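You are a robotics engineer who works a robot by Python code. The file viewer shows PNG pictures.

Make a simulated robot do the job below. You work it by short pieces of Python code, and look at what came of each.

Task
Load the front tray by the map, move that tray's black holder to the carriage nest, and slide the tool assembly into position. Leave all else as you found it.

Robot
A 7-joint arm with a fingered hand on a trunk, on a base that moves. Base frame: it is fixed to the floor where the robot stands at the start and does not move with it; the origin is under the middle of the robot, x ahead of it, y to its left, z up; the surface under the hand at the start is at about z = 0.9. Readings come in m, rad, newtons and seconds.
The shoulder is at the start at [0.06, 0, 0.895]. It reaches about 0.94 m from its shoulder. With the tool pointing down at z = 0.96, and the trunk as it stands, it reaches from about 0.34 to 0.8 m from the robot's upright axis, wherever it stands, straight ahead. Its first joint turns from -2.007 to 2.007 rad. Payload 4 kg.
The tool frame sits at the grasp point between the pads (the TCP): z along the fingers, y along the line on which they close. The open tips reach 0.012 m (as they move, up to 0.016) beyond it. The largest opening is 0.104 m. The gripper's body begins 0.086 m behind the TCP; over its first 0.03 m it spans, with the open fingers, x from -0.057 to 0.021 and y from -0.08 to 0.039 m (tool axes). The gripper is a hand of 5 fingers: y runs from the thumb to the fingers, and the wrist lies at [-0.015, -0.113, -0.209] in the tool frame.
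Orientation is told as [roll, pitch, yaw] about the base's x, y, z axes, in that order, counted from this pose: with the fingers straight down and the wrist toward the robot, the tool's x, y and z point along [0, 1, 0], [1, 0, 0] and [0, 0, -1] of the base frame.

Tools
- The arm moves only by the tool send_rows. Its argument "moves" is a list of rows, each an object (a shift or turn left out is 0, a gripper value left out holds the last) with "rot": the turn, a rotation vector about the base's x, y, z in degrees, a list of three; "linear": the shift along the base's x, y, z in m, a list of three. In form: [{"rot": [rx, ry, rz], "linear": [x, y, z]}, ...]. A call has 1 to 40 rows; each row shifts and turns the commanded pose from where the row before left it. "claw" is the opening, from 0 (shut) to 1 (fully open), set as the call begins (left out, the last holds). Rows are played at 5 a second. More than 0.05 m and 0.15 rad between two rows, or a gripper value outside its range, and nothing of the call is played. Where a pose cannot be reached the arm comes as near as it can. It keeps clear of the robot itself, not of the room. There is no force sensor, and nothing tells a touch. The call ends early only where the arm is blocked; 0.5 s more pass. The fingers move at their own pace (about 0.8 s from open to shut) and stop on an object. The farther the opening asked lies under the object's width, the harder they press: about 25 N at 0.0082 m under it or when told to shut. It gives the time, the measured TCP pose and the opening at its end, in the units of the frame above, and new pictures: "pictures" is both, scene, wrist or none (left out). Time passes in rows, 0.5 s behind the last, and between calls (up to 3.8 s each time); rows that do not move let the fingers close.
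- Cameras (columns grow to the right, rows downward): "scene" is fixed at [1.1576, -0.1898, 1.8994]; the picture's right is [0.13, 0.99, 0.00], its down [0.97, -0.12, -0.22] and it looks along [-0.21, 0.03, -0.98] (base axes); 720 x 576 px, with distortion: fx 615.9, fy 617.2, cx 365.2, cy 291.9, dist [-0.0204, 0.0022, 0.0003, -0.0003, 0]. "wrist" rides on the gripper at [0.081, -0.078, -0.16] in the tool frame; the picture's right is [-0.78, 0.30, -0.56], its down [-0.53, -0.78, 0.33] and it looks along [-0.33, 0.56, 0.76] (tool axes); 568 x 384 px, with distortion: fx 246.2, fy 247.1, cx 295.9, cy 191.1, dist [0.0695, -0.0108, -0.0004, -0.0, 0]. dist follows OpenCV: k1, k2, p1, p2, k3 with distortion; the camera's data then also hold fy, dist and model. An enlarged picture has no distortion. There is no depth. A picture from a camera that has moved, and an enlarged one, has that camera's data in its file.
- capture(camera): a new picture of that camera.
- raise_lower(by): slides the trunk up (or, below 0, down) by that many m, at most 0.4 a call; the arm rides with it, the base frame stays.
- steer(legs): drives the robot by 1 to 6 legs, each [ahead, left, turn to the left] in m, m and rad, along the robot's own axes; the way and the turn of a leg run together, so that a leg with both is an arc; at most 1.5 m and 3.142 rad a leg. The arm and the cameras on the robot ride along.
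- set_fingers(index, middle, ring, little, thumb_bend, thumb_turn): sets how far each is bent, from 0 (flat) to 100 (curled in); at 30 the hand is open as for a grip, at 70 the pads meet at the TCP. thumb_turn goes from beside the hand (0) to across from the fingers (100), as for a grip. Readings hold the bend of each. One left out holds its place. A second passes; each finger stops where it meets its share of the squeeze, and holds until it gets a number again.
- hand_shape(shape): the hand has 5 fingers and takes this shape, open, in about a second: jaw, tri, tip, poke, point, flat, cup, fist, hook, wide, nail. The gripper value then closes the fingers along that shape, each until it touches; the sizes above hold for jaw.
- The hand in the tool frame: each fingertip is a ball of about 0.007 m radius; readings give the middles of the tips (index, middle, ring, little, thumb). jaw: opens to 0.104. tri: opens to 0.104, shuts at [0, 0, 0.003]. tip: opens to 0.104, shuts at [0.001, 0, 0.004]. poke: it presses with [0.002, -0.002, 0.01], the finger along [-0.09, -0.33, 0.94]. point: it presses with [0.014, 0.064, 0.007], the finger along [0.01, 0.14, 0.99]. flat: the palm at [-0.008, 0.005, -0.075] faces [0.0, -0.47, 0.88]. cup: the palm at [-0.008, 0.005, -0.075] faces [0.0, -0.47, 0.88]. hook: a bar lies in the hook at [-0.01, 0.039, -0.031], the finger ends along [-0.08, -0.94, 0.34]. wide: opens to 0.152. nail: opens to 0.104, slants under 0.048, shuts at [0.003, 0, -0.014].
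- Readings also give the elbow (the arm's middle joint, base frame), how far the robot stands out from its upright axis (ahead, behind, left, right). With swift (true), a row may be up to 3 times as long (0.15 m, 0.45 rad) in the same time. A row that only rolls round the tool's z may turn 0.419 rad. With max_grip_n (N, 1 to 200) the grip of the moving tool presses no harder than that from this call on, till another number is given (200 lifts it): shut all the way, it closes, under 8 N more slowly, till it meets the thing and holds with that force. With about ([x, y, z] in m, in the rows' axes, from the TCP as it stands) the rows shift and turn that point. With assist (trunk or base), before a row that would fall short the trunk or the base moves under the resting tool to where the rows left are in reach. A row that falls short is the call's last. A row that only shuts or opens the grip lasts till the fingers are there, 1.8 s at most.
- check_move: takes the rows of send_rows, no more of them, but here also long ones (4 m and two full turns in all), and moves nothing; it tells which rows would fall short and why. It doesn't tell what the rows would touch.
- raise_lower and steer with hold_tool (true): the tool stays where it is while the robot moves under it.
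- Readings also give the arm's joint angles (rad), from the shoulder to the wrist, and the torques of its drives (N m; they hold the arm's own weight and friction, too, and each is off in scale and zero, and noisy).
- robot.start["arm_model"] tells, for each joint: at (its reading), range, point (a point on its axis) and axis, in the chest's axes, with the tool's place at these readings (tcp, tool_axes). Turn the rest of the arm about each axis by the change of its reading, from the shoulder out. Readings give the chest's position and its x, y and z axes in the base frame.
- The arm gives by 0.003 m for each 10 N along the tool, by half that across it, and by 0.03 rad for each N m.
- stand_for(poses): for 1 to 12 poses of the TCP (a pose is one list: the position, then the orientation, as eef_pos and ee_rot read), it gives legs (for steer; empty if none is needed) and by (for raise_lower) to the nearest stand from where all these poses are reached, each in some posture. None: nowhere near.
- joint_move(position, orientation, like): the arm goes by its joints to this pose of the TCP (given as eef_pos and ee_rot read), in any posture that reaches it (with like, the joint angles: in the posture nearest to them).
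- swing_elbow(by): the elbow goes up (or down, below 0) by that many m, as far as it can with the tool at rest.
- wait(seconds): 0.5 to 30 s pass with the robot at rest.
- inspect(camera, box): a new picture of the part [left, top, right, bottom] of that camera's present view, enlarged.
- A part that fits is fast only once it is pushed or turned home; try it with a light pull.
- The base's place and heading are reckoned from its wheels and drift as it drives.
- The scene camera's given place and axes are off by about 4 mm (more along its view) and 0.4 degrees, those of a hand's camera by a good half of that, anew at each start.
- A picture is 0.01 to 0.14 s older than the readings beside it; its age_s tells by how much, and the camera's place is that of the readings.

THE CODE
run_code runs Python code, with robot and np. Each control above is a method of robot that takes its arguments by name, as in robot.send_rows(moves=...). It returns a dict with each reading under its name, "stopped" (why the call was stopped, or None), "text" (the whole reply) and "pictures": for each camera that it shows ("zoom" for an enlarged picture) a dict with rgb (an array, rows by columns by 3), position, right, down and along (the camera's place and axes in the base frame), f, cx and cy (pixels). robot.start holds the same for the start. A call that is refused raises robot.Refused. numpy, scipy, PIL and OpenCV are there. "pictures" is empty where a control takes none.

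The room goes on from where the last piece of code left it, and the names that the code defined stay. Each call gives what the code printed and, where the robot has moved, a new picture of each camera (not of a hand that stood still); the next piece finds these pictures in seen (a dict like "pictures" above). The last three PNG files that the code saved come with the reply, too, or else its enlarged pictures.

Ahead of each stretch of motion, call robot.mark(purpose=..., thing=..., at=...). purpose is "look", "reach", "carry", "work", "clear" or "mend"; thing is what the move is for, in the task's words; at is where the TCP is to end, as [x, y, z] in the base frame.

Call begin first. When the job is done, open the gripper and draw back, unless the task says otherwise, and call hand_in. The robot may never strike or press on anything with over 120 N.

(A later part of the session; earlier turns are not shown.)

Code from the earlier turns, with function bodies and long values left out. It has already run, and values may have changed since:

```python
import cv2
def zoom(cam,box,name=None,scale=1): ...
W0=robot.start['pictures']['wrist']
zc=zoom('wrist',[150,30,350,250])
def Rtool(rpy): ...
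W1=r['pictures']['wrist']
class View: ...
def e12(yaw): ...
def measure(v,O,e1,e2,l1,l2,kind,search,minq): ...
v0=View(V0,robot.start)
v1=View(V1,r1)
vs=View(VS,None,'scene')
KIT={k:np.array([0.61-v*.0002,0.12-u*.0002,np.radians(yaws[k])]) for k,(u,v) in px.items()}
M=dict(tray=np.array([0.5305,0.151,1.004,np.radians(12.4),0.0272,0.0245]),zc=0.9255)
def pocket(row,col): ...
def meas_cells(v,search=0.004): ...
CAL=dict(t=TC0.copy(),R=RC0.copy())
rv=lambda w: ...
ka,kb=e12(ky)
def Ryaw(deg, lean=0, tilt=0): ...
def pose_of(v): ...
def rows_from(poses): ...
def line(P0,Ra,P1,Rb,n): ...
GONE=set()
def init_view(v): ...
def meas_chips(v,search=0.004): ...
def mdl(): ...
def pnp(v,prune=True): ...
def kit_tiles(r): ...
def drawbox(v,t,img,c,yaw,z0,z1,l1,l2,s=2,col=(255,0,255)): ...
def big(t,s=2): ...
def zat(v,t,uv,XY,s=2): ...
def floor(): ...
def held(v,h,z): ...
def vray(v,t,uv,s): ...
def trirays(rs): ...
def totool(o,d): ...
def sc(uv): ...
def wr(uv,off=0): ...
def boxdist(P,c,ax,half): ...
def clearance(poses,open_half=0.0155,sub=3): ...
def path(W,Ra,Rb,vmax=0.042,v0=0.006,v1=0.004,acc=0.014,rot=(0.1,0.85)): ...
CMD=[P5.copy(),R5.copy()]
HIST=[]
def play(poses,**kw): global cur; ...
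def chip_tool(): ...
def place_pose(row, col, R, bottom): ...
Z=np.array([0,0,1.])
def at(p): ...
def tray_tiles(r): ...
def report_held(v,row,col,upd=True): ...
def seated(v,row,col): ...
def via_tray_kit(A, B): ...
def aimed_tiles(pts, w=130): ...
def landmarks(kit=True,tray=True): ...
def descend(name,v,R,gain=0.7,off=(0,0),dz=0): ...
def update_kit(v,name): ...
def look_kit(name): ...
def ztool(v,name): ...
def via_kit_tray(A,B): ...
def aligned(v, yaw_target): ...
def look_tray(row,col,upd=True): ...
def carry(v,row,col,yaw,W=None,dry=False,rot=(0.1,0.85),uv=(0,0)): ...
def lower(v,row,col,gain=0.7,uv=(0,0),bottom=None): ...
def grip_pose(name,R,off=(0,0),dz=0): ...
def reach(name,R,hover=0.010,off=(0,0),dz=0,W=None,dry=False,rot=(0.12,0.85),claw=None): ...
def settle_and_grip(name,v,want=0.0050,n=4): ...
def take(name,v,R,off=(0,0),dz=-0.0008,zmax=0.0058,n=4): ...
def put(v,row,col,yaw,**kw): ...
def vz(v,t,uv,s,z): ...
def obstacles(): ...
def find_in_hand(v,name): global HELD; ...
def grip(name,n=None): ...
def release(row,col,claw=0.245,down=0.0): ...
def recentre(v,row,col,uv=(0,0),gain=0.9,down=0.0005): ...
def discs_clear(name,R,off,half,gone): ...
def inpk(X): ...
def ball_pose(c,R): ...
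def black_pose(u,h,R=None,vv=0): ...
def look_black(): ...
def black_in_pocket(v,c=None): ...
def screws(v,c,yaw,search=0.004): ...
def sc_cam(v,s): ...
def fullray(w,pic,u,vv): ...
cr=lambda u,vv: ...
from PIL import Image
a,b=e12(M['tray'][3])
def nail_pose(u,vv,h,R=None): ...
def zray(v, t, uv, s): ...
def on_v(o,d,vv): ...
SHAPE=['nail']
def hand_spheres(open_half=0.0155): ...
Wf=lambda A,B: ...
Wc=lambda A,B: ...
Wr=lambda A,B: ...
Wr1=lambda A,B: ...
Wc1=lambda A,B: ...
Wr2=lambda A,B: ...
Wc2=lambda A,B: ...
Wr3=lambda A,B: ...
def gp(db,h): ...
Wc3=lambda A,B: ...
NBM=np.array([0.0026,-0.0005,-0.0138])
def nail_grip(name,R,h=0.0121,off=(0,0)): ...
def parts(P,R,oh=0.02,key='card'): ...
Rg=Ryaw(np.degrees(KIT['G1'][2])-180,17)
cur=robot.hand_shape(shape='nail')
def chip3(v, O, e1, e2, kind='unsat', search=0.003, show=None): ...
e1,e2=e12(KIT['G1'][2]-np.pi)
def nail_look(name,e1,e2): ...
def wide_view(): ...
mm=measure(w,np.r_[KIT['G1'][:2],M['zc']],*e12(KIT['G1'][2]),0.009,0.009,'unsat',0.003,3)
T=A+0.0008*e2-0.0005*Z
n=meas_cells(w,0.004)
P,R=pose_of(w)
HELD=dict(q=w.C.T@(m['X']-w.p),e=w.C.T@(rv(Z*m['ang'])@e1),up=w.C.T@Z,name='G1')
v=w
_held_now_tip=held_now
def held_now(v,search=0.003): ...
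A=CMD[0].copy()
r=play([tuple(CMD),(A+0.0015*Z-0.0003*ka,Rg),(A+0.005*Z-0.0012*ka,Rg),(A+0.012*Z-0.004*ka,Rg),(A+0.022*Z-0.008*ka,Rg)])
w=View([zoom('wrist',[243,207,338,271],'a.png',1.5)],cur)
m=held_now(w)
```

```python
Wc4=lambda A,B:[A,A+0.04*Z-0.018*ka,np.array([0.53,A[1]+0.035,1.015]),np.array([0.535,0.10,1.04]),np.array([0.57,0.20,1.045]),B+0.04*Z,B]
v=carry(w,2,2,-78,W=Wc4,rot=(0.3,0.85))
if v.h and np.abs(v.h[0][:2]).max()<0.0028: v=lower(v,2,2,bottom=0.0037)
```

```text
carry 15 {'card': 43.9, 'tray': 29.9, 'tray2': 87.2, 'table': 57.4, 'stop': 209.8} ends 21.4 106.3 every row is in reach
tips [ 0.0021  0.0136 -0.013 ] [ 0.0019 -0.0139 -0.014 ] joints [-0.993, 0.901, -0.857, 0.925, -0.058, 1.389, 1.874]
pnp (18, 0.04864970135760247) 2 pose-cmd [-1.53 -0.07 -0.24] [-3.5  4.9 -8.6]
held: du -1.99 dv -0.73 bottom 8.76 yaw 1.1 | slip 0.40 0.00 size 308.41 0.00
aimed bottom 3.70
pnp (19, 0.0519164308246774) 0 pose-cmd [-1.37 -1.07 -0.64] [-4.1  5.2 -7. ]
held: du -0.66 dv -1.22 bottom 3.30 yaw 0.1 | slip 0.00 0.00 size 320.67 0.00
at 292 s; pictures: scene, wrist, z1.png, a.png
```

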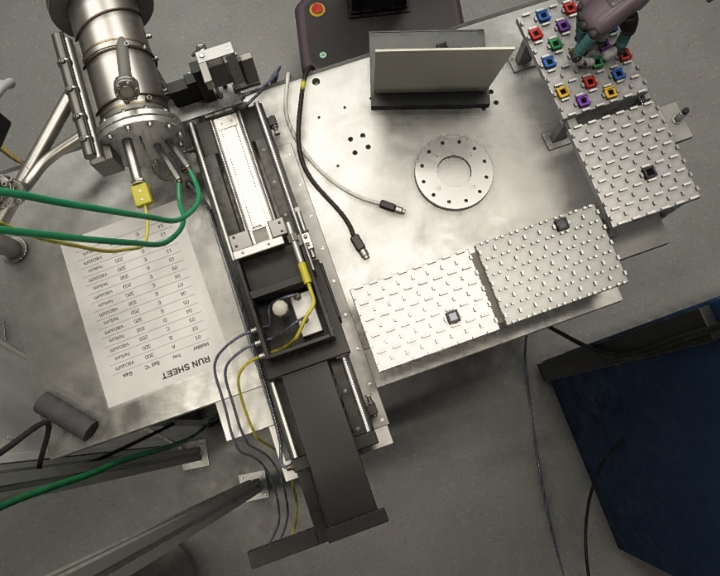

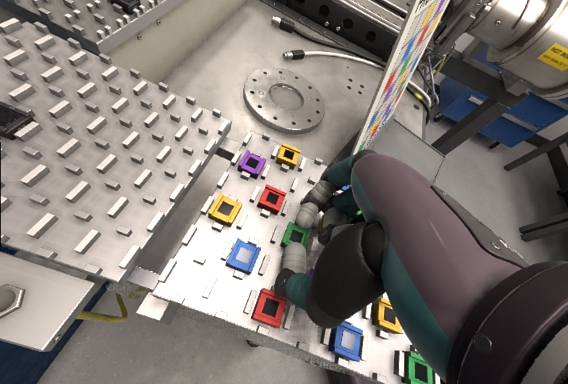

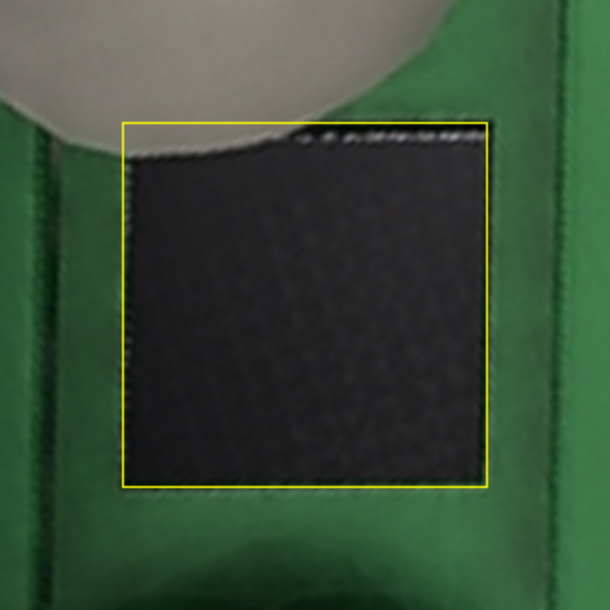

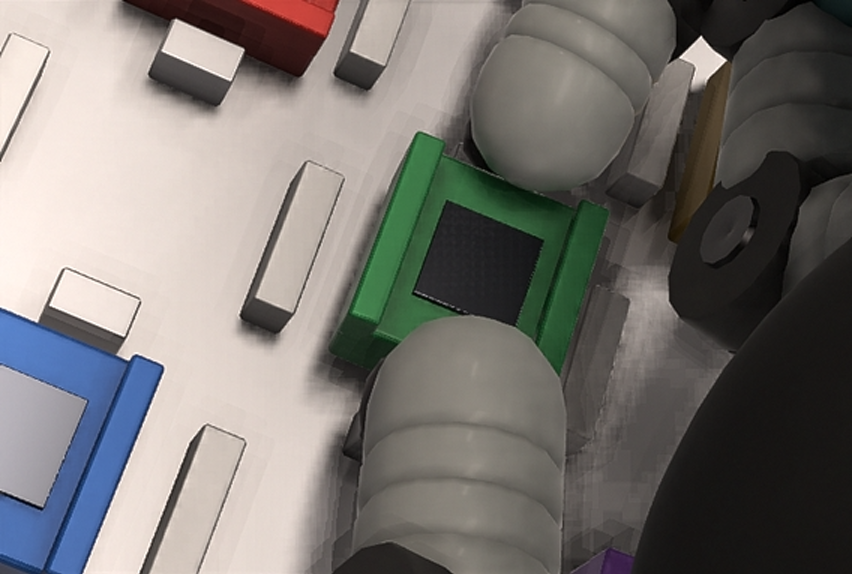

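```python
ok=release(2,2,claw=0.20);print(ok)
v=HIST[-1]['v']
m=chip3(v,pocket(2,2)+0.0025*Z,-b,a);print(m)
```

```text
released: tips [ 0.003   0.0176 -0.0128] [ 0.0017 -0.0177 -0.015 ] (19, 0.039297899176255015) seat [-1.27 -0.98  0.08  9.02  9.17]
True
{'X': array([0.6381, 0.2544, 1.0036]), 'o': (np.float64(0.001), np.float64(-0.00125)), 'ang': np.float64(0.0), 'score': 334.4624938964844}
at 293 s; pictures: scene, wrist, b.png
```

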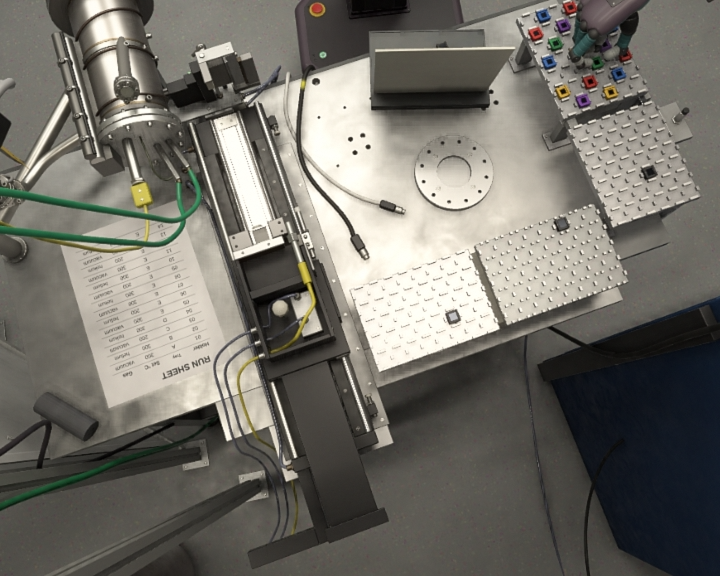

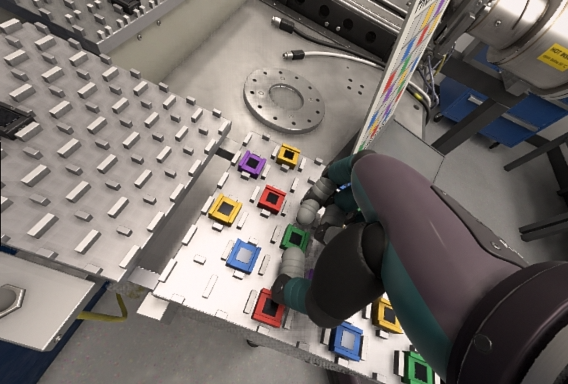

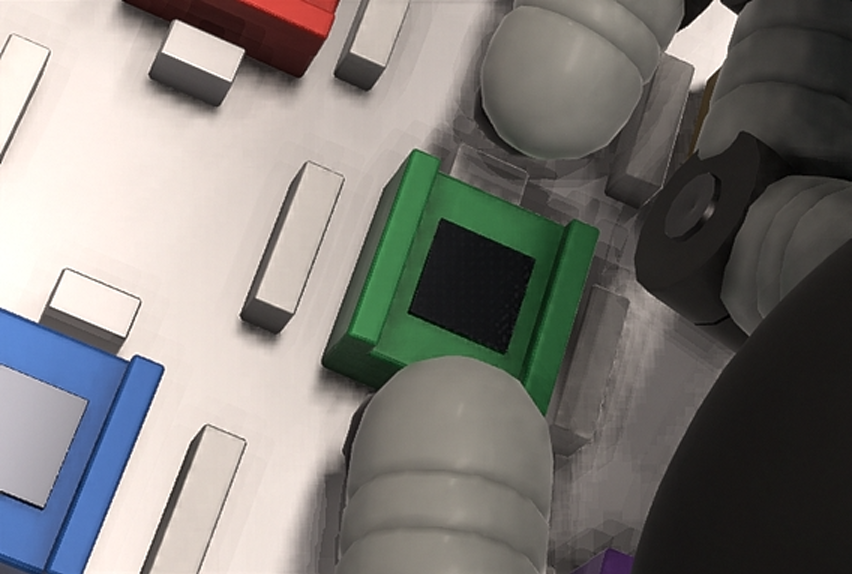

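```python
zA=zoom('scene',[215,205,335,301],'z1.png',1.6)
zB=zoom('scene',[205,250,375,386],'z2.png',1.6)
zC=zoom('scene',[140,20,360,196],'z3.png',1.6)
```

```text
at 293 s; pictures: z1.png, z2.png, z3.png
```

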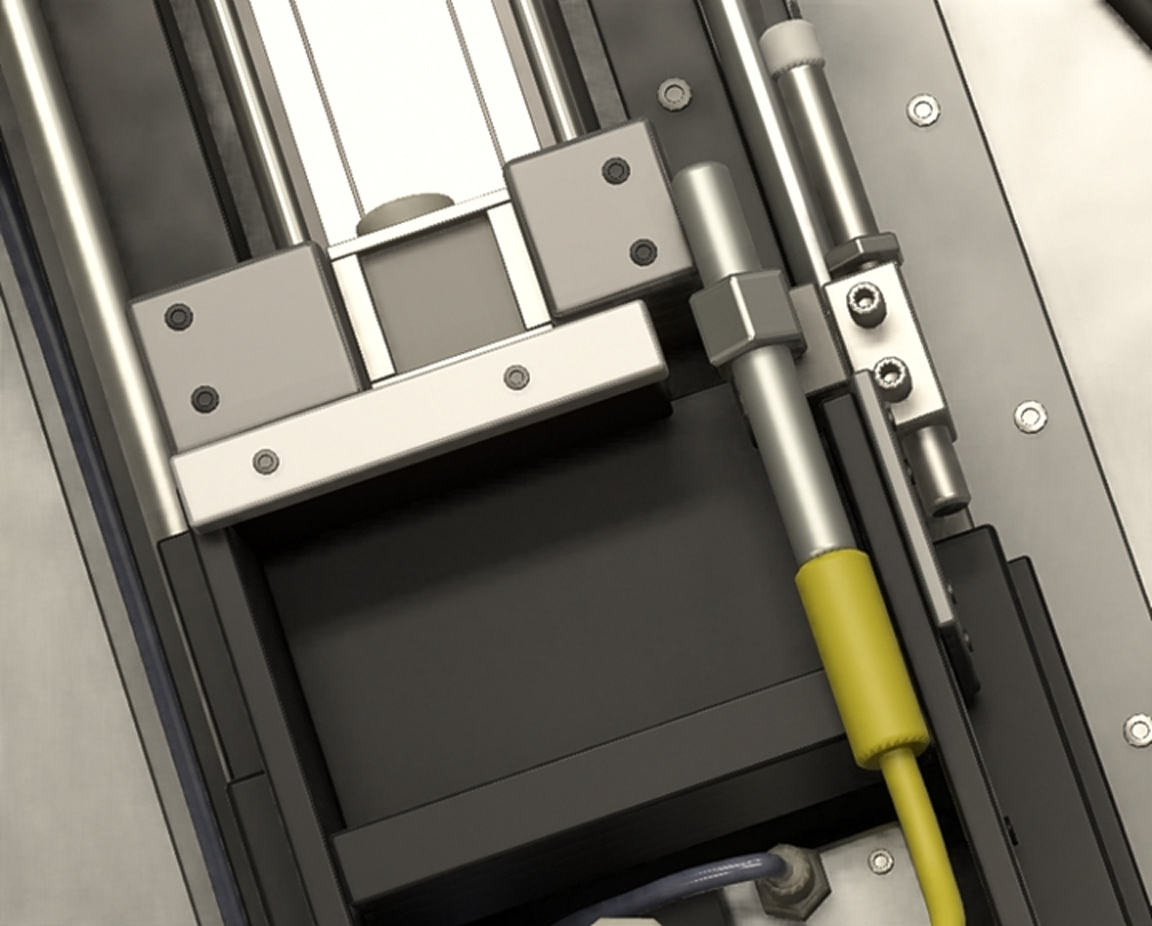

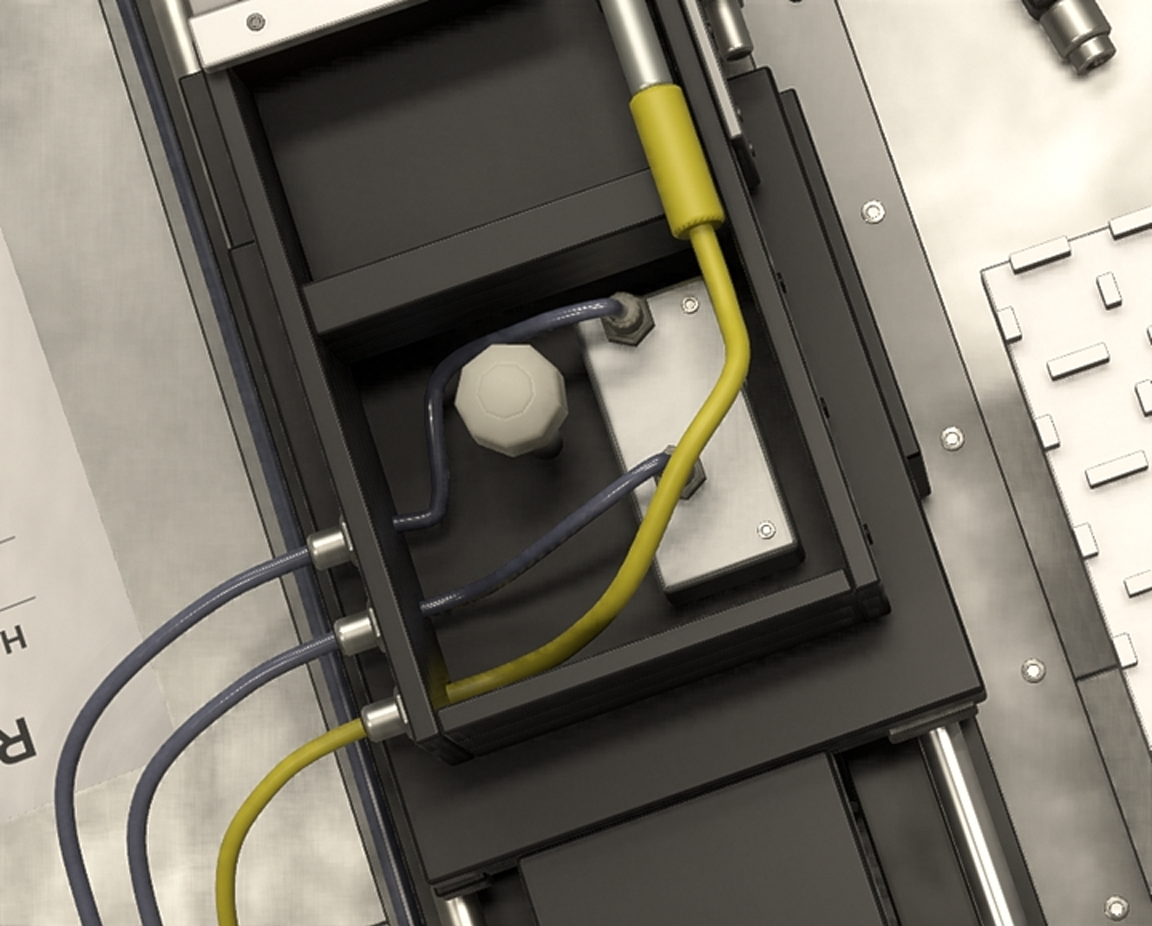

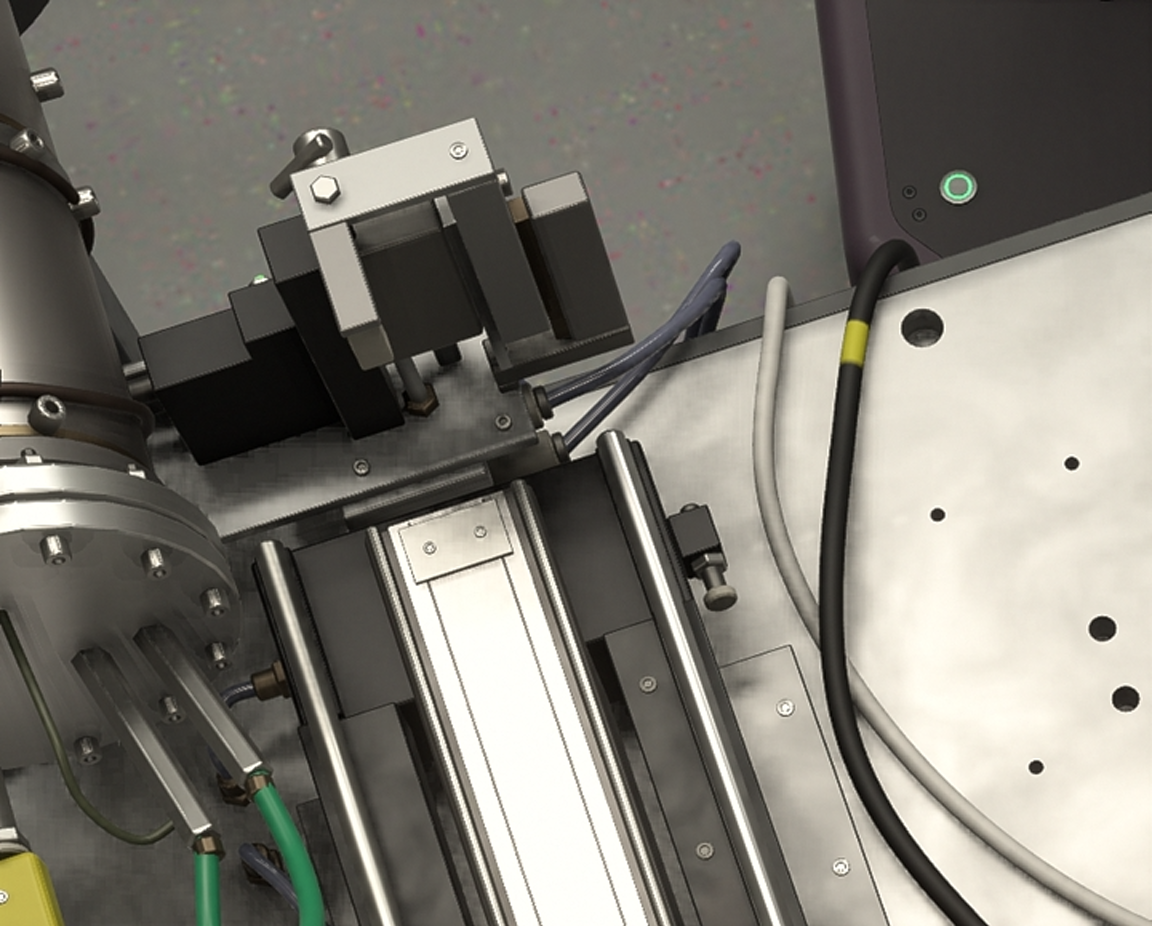

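```python
def wproj(v,X):
    q=(np.array(X)-v.p)@v.C;n=q[:2]/q[2];r2=n@n;return n*(1+0.0695*r2-0.0108*r2**2)*246.5+[295.9,191.1],q[2]
NEST=np.array([0.866,-0.312,1.02]);KNOB=np.array([0.985,-0.291,1.041])
print(wproj(v,NEST),wproj(v,KNOB))
for i,h in enumerate(HIST):
    if h['v'] is not None and hasattr(h['v'],'p'):
        uv,d=wproj(h['v'],NEST)
        if d>0 and 0<uv[0]<568 and 0<uv[1]<384: print(i,uv.round(),round(d,2),h['v'].p.round(2),list(h['r']['pictures'].keys()))
for nm in ('N0','vK0','vN','zr','ns','nw','nt','im0','im1','S1','S2','sr','wr_','cr','sc_cam'):
    o=globals()[nm];print(nm,type(o),(list(o.keys()) if isinstance(o,dict) else getattr(o,'shape',None)))
```

```text
(array([339.2834, -61.8912]), np.float64(0.4979073317001189)) (array([ 285.3142, -116.3692]), np.float64(0.4702831571487151))
0 [557. 277.] 0.49 [0.45 0.25 1.18] []
1 [559. 275.] 0.49 [0.45 0.25 1.17] []
2 [561. 274.] 0.49 [0.45 0.25 1.17] []
3 [515.  96.] 0.43 [0.44 0.08 1.09] []
4 [522.  91.] 0.42 [0.43 0.08 1.08] []
5 [520.  92.] 0.43 [0.43 0.08 1.09] []
6 [523.  91.] 0.42 [0.43 0.08 1.08] []
7 [523.  91.] 0.42 [0.43 0.08 1.08] []
8 [523.  91.] 0.42 [0.43 0.08 1.08] []
9 [523.  91.] 0.42 [0.43 0.08 1.08] []
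35 [539. 135.] 0.42 [0.46 0.1  1.09] []
36 [548. 132.] 0.41 [0.46 0.1  1.08] []
37 [548. 132.] 0.41 [0.46 0.1  1.08] []
38 [533. 140.] 0.43 [0.46 0.1  1.1 ] []
56 [562. 316.] 0.44 [0.54 0.24 1.18] []
60 [562. 318.] 0.44 [0.53 0.24 1.18] []
61 [565. 319.] 0.44 [0.53 0.24 1.17] []
62 [564. 318.] 0.44 [0.53 0.24 1.17] []
99 [564. 378.] 0.41 [0.62 0.26 1.2 ] []
105 [489. 177.] 0.47 [0.42 0.07 1.11] []
106 [457. 185.] 0.47 [0.47 0.07 1.05] []
107 [465. 185.] 0.46 [0.47 0.07 1.04] []
109 [466. 185.] 0.46 [0.47 0.07 1.04] []
110 [444. 349.] 0.54 [0.6  0.33 1.14] []
111 [446. 341.] 0.55 [0.6  0.34 1.13] []
112 [446. 341.] 0.55 [0.6  0.34 1.13] []
N0 <class 'numpy.ndarray'> (3,)
vK0 <class 'View'> None
vN <class 'View'> None
zr <class 'numpy.float64'> ()
ns <class 'dict'> ['position', 'right', 'down', 'along', 'f', 'cx', 'cy', 'age_s', 'rgb']
nw <class 'dict'> ['position', 'right', 'down', 'along', 'f', 'cx', 'cy', 'age_s', 'rgb']
nt <class 'dict'> ['position', 'right', 'down', 'along', 'f', 'cx', 'cy', 'age_s', 'rgb']
im0 <class 'numpy.ndarray'> (384, 568, 3)
im1 <class 'numpy.ndarray'> (384, 568, 3)
S1 <class 'tuple'> None
S2 <class 'tuple'> None
sr <class 'tuple'> None
wr_ <class 'tuple'> None
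cr <class 'function'> None
sc_cam <class 'function'> None
at 293 s; pictures: none, as the robot has not moved
```

```python
for nm in ('ns','nw','nt','zn','zn2','zn3','zs3'):
    o=globals()[nm];print(nm,np.round(o['position'],3),np.round(o['along'],2),round(o['f']),round(o['cx']),round(o['cy']),o['rgb'].shape)
def tproj(t,X,v=None):
    if v is None: q=np.array([t['right'],t['down'],t['along']])@(np.array(X)-t['position'])
    else: q=(np.array(X)-v.p)@v.C
    return q[:2]/q[2]*t['f']+[t['cx'],t['cy']]
for nm,o in list(globals().items()):
    if isinstance(o,dict) and 'rgb' in o and 'f' in o and abs(o['position'][2]-1.9)>0.1:
        uv=tproj(o,NEST)
        if 0<uv[0]<o['rgb'].shape[1] and 0<uv[1]<o['rgb'].shape[0]: print('sees nest',nm,np.round(o['position'],3),round(o['f']),uv.round())
```

```text
ns [ 1.158 -0.19   1.899] [-0.21  0.03 -0.98] 9551 -3237 2970 (579, 720, 3)
nw [0.615 0.257 1.194] [ 0.62 -0.22 -0.76] 2370 53 298 (383, 568, 3)
nt [0.615 0.257 1.194] [ 0.62 -0.22 -0.76] 2194 529 -952 (383, 568, 3)
zn [ 1.158 -0.19   1.899] [-0.21  0.03 -0.98] 9551 1977 1178 (579, 720, 3)
zn2 [ 1.158 -0.19   1.899] [-0.21  0.03 -0.98] 3385 1078 1446 (579, 720, 3)
zn3 [ 1.158 -0.19   1.899] [-0.21  0.03 -0.98] 4431 901 159 (579, 720, 3)
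zs3 [ 1.158 -0.19   1.899] [-0.21  0.03 -0.98] 3686 990 612 (579, 720, 3)
sees nest p [0.436 0.037 1.296] 246 [402. 167.]
sees nest W0 [0.436 0.037 1.296] 246 [402. 167.]
sees nest zc [0.436 0.037 1.296] 440 [553. 236.]
sees nest W1 [0.426 0.081 1.23 ] 246 [442. 162.]
at 293 s; pictures: none, as the robot has not moved
```

```python
def crop(pic,box,s): 
    im=pic['rgb'].astype(np.uint8)[box[1]:box[3],box[0]:box[2]];return cv2.resize(im,None,fx=s,fy=s,interpolation=cv2.INTER_LANCZOS4)
Image.fromarray(crop(W0,[350,110,440,200],10)).save('z1.png')
Image.fromarray(crop(W1,[385,100,485,200],10)).save('z2.png')
Image.fromarray(cv2.resize(zc['rgb'].astype(np.uint8),None,fx=2,fy=2,interpolation=cv2.INTER_CUBIC)).save('z3.png')
print(v0.p,v1.p,vs.p)
```

```text
[0.4385 0.0397 1.2984] [0.4281 0.0819 1.2314] [ 1.1585 -0.1872  1.9031]
at 293 s; pictures: z1.png, z2.png, z3.png
```

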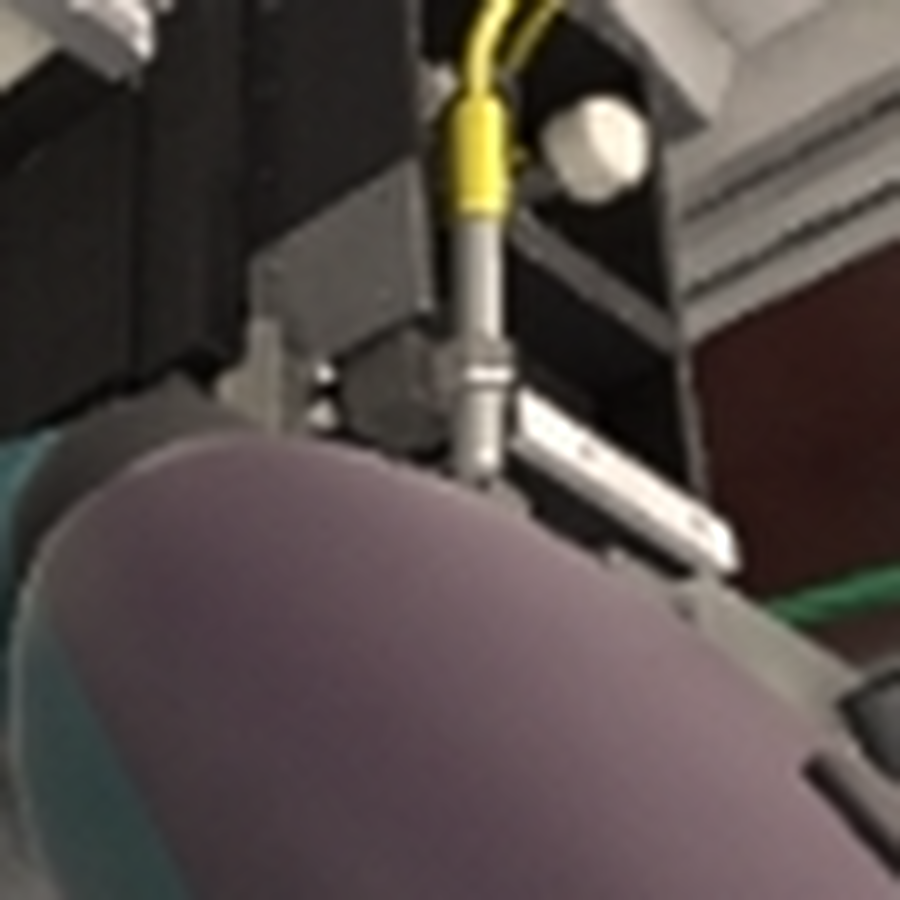

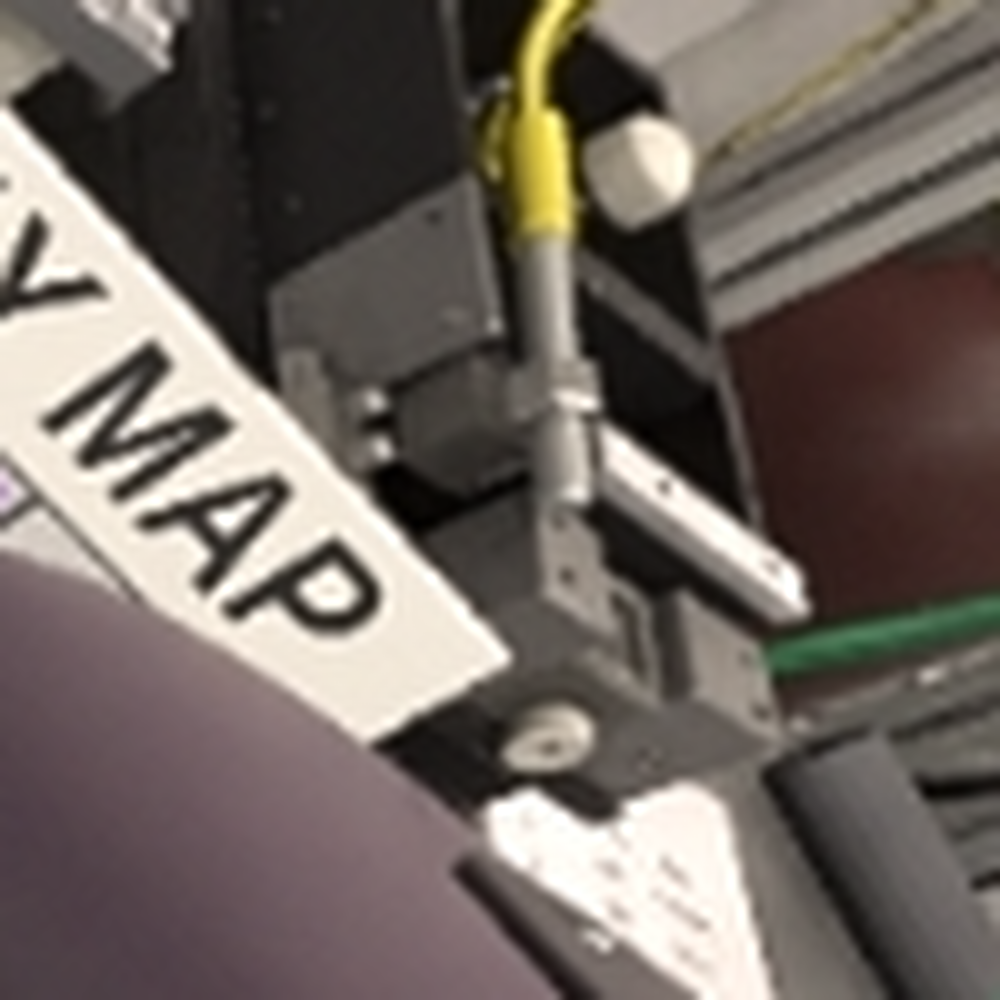

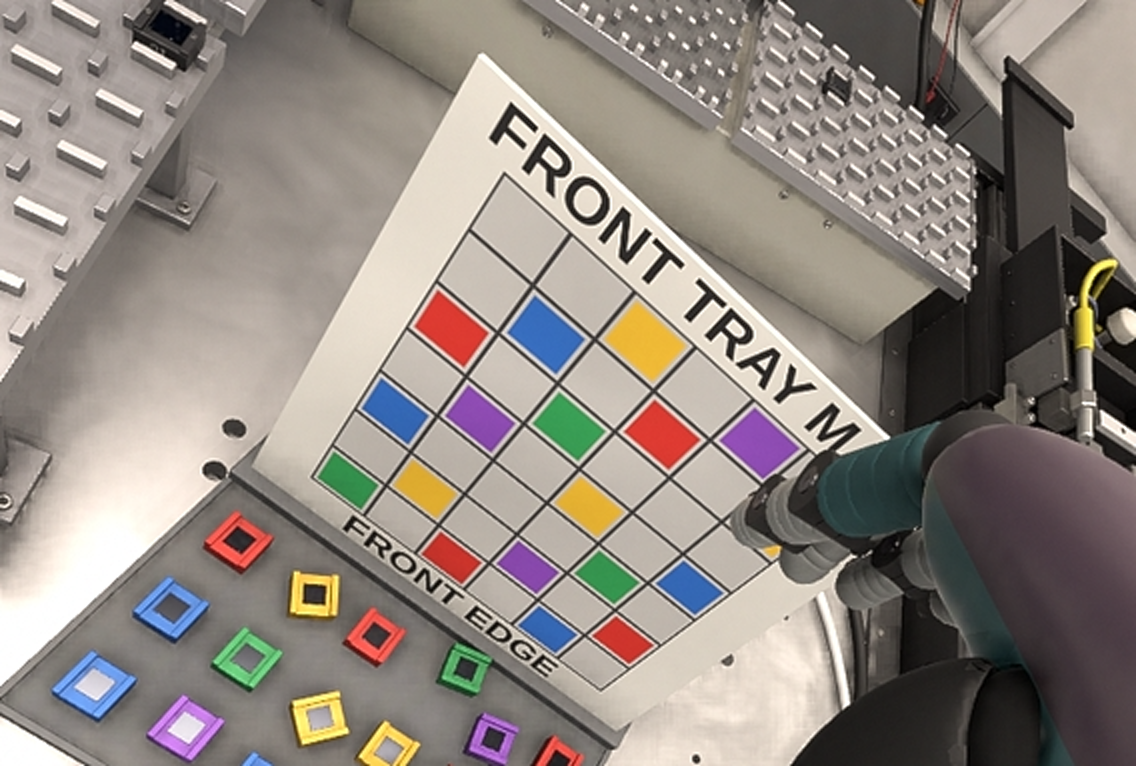

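```python
c1=lambda u,vv:fullray(v1,W1,385+(u+.5)/10-.5,100+(vv+.5)/10-.5)
c0=lambda u,vv:fullray(v0,W0,350+(u+.5)/10-.5,110+(vv+.5)/10-.5)
sA=lambda u,vv:vray(vs,zA,(u,vv),1.6)
sB=lambda u,vv:vray(vs,zB,(u,vv),1.6)
N0_=np.array([0.866,-0.312,1.02])
def uvz(X): d=X-N0_;return np.round([d@a*1e3,d@b*1e3,X[2]*1e3],1)
F={'probe tip':[sA(700,170),c1(568,488),c0(482,465)],
   'probe nut':[sA(748,318),c1(560,385),c0(480,365)],
   'yellow near end':[sA(832,560),c1(545,215),c0(482,200)],
   'yellow far end':[sA(893,745),c1(535,115),c0(480,105)],
   'knob':[sB(511,400),c1(640,170),c0(598,148)],
   'bar screw L':[sA(516,377),c1(667,487),c0(588,452)],
   'bar screw R':[sA(265,462),c1(771,566),c0(700,524)],
   'blockL screw front':[sA(616,171),c1(568,576)],
   'blockL screw back':[sA(644,252),c1(560,522)],
   'blockR screw front':[sA(178,317),c1(762,712)],
   'blockR screw back':[sA(204,399),c1(748,657)],
   'crossbar R front':[sA(333,835),c1(712,385),c0(672,350)],
   'wall R front':[sA(215,530),c1(757,520),c0(700,490)]}
for k,rs in F.items():
    X,e=trirays(rs);print(k,uvz(X),e)
```

```text
probe tip [   1.9   45.7 1038. ] [1.39, 1.68, 0.56]
probe nut [  27.6   45.6 1039.6] [1.64, 1.43, 0.62]
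yellow near end [  70.    46.8 1043.7] [2.86, 1.9, 0.96]
yellow far end [  99.5   45.8 1044.1] [1.81, 1.26, 0.57]
knob [ 120.9   -4.7 1040.6] [0.28, 0.11, 0.38]
bar screw L [  23.5    8.4 1039. ] [0.33, 0.21, 0.42]
bar screw R [  23.8  -31.6 1039.1] [0.39, 0.18, 0.21]
blockL screw front [  -6.3   32.4 1029. ] [0.33, 0.33]
blockL screw back [   7.5   32.3 1029.1] [0.11, 0.11]
blockR screw front [  -6.1  -38.5 1029.2] [0.49, 0.49]
blockR screw back [   7.9  -38.4 1029. ] [0.74, 0.74]
crossbar R front [  81.7  -38.9 1033.3] [1.32, 0.87, 0.58]
wall R front [  35.9  -37.7 1038.2] [6.45, 4.52, 1.97]
at 293 s; pictures: none, as the robot has not moved
```

```python
zS=zoom('scene',[565,15,655,87],'z1.png',1.6)
zT=zoom('wrist',[245,235,365,316],'z2.png',2)
zI=zoom('wrist',[280,145,400,226],'z3.png',2)
```

```text
at 293 s; pictures: z1.png, z2.png, z3.png
```

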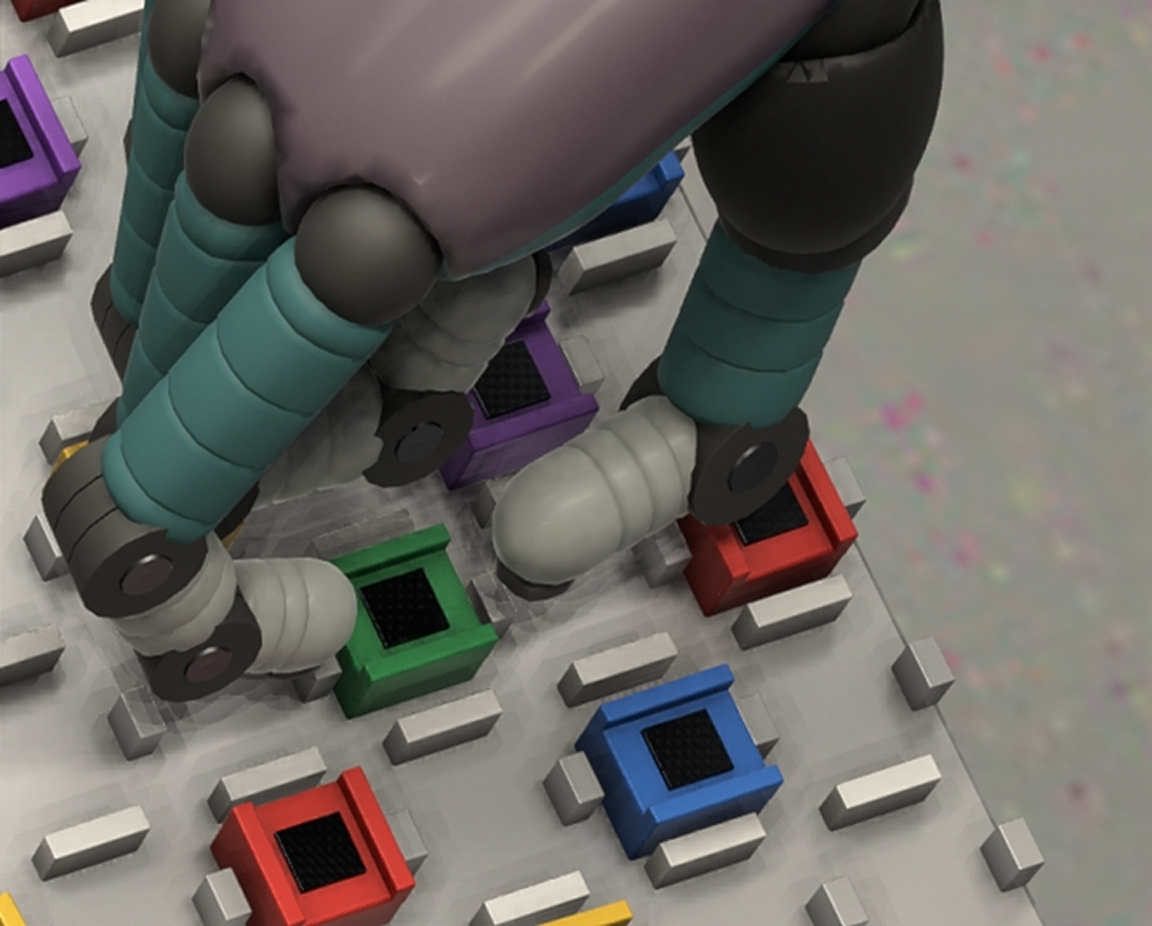

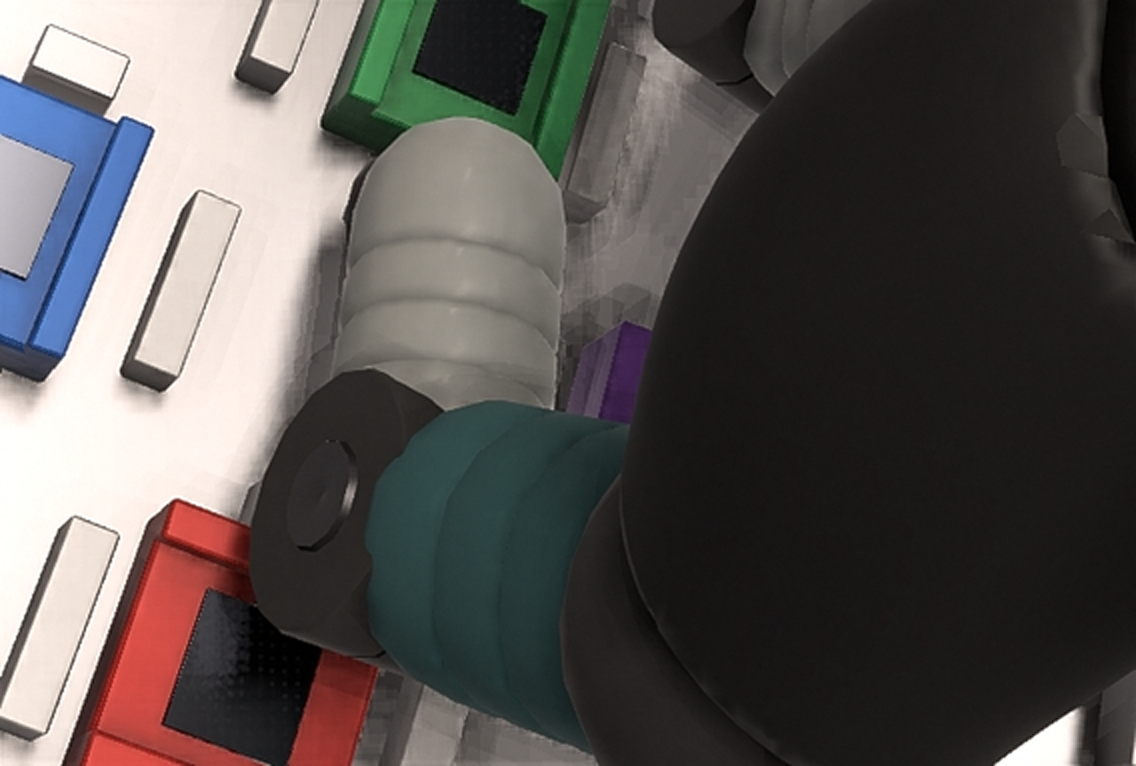

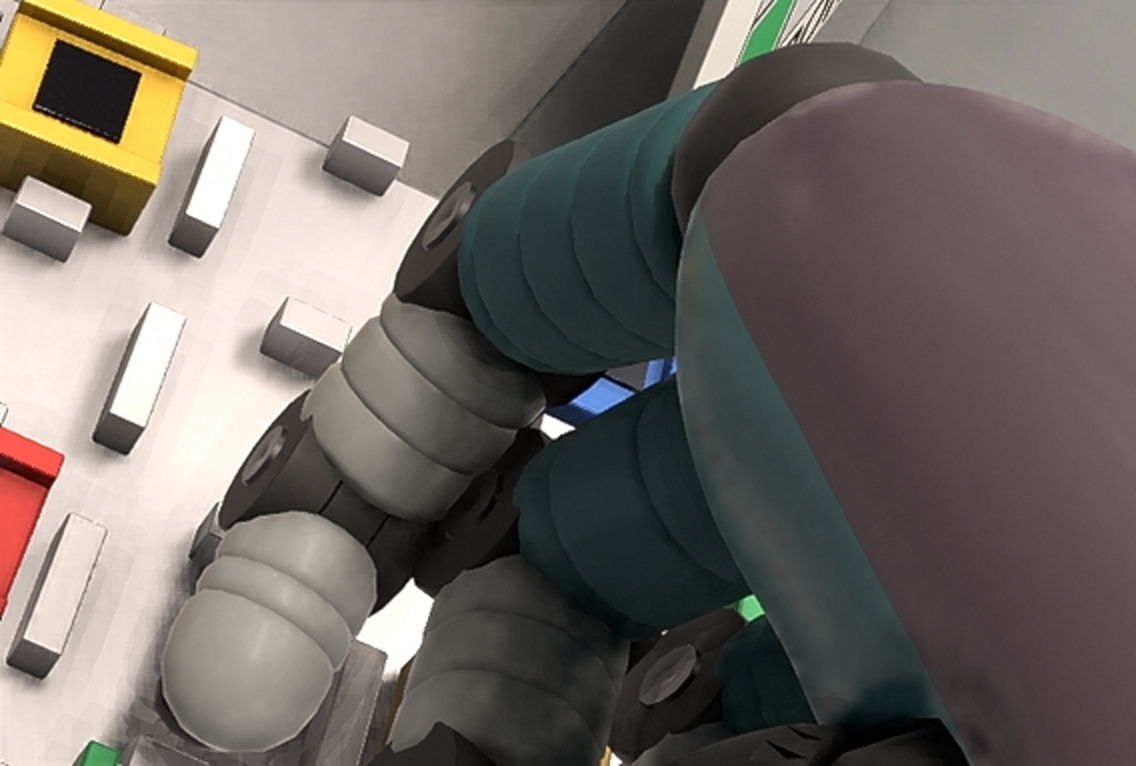

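```python
P,R=pose_of(v)
sS=lambda u,vv:vray(vs,zS,(u,vv),1.6)
for k,rs in {'thumb IP':[sS(752,467),vray(v,zT,(320,495),2)],'index PIP':[sS(148,573),vray(v,zI,(447,218),2)],'index DIP':[sS(208,665),vray(v,zI,(262,455),2)],
             'middle DIP':[sS(420,441),vray(v,v.t[-1],(690,200),1.5)],'thumb ball':[sS(550,527),vray(v,zT,(456,222),2)],'index ball':[sS(303,612),vray(v,zI,(248,668),2)],
             'thumb nail':[sS(533,598),vray(v,zT,(345,215),2)],'green chip':[sS(403,607),vray(v,v.t[-1],(471,286),1.5)]}.items():
    X,e=trirays(rs);print(k,(R.T@(X-P)*1e3).round(1),e,round((X[2]-pocket(2,2)[2]+0.005)*1e3,1))
```

```text
thumb IP [  8.9 -40.1 -20.3] [0.03, 0.03] 23.2
index PIP [ 11.5  48.1 -37.5] [0.05, 0.05] 40.8
index DIP [  9.6  34.1 -16.3] [0.03, 0.03] 19.9
middle DIP [ -1.1   3.3 -31.8] [0.07, 0.07] 31.5
thumb ball [  2.7 -17.2 -14.2] [0.18, 0.18] 15.7
index ball [  3.3  17.3 -13.8] [0.23, 0.23] 15.6
thumb nail [  5.5 -16.6  -4.3] [0.78, 0.78] 7.0
green chip [ 1.   0.1 -6.1] [0.05, 0.05] 7.5
at 293 s; pictures: none, as the robot has not moved
```

```python
zD=zoom('scene',[230,330,430,490],'z1.png',1.6)
zE=zoom('scene',[235,105,365,209],'z2.png',1.6)
zF=zoom('scene',[200,440,400,576],'z3.png',1.6)
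```

```text
at 293 s; pictures: z1.png, z2.png, z3.png
```

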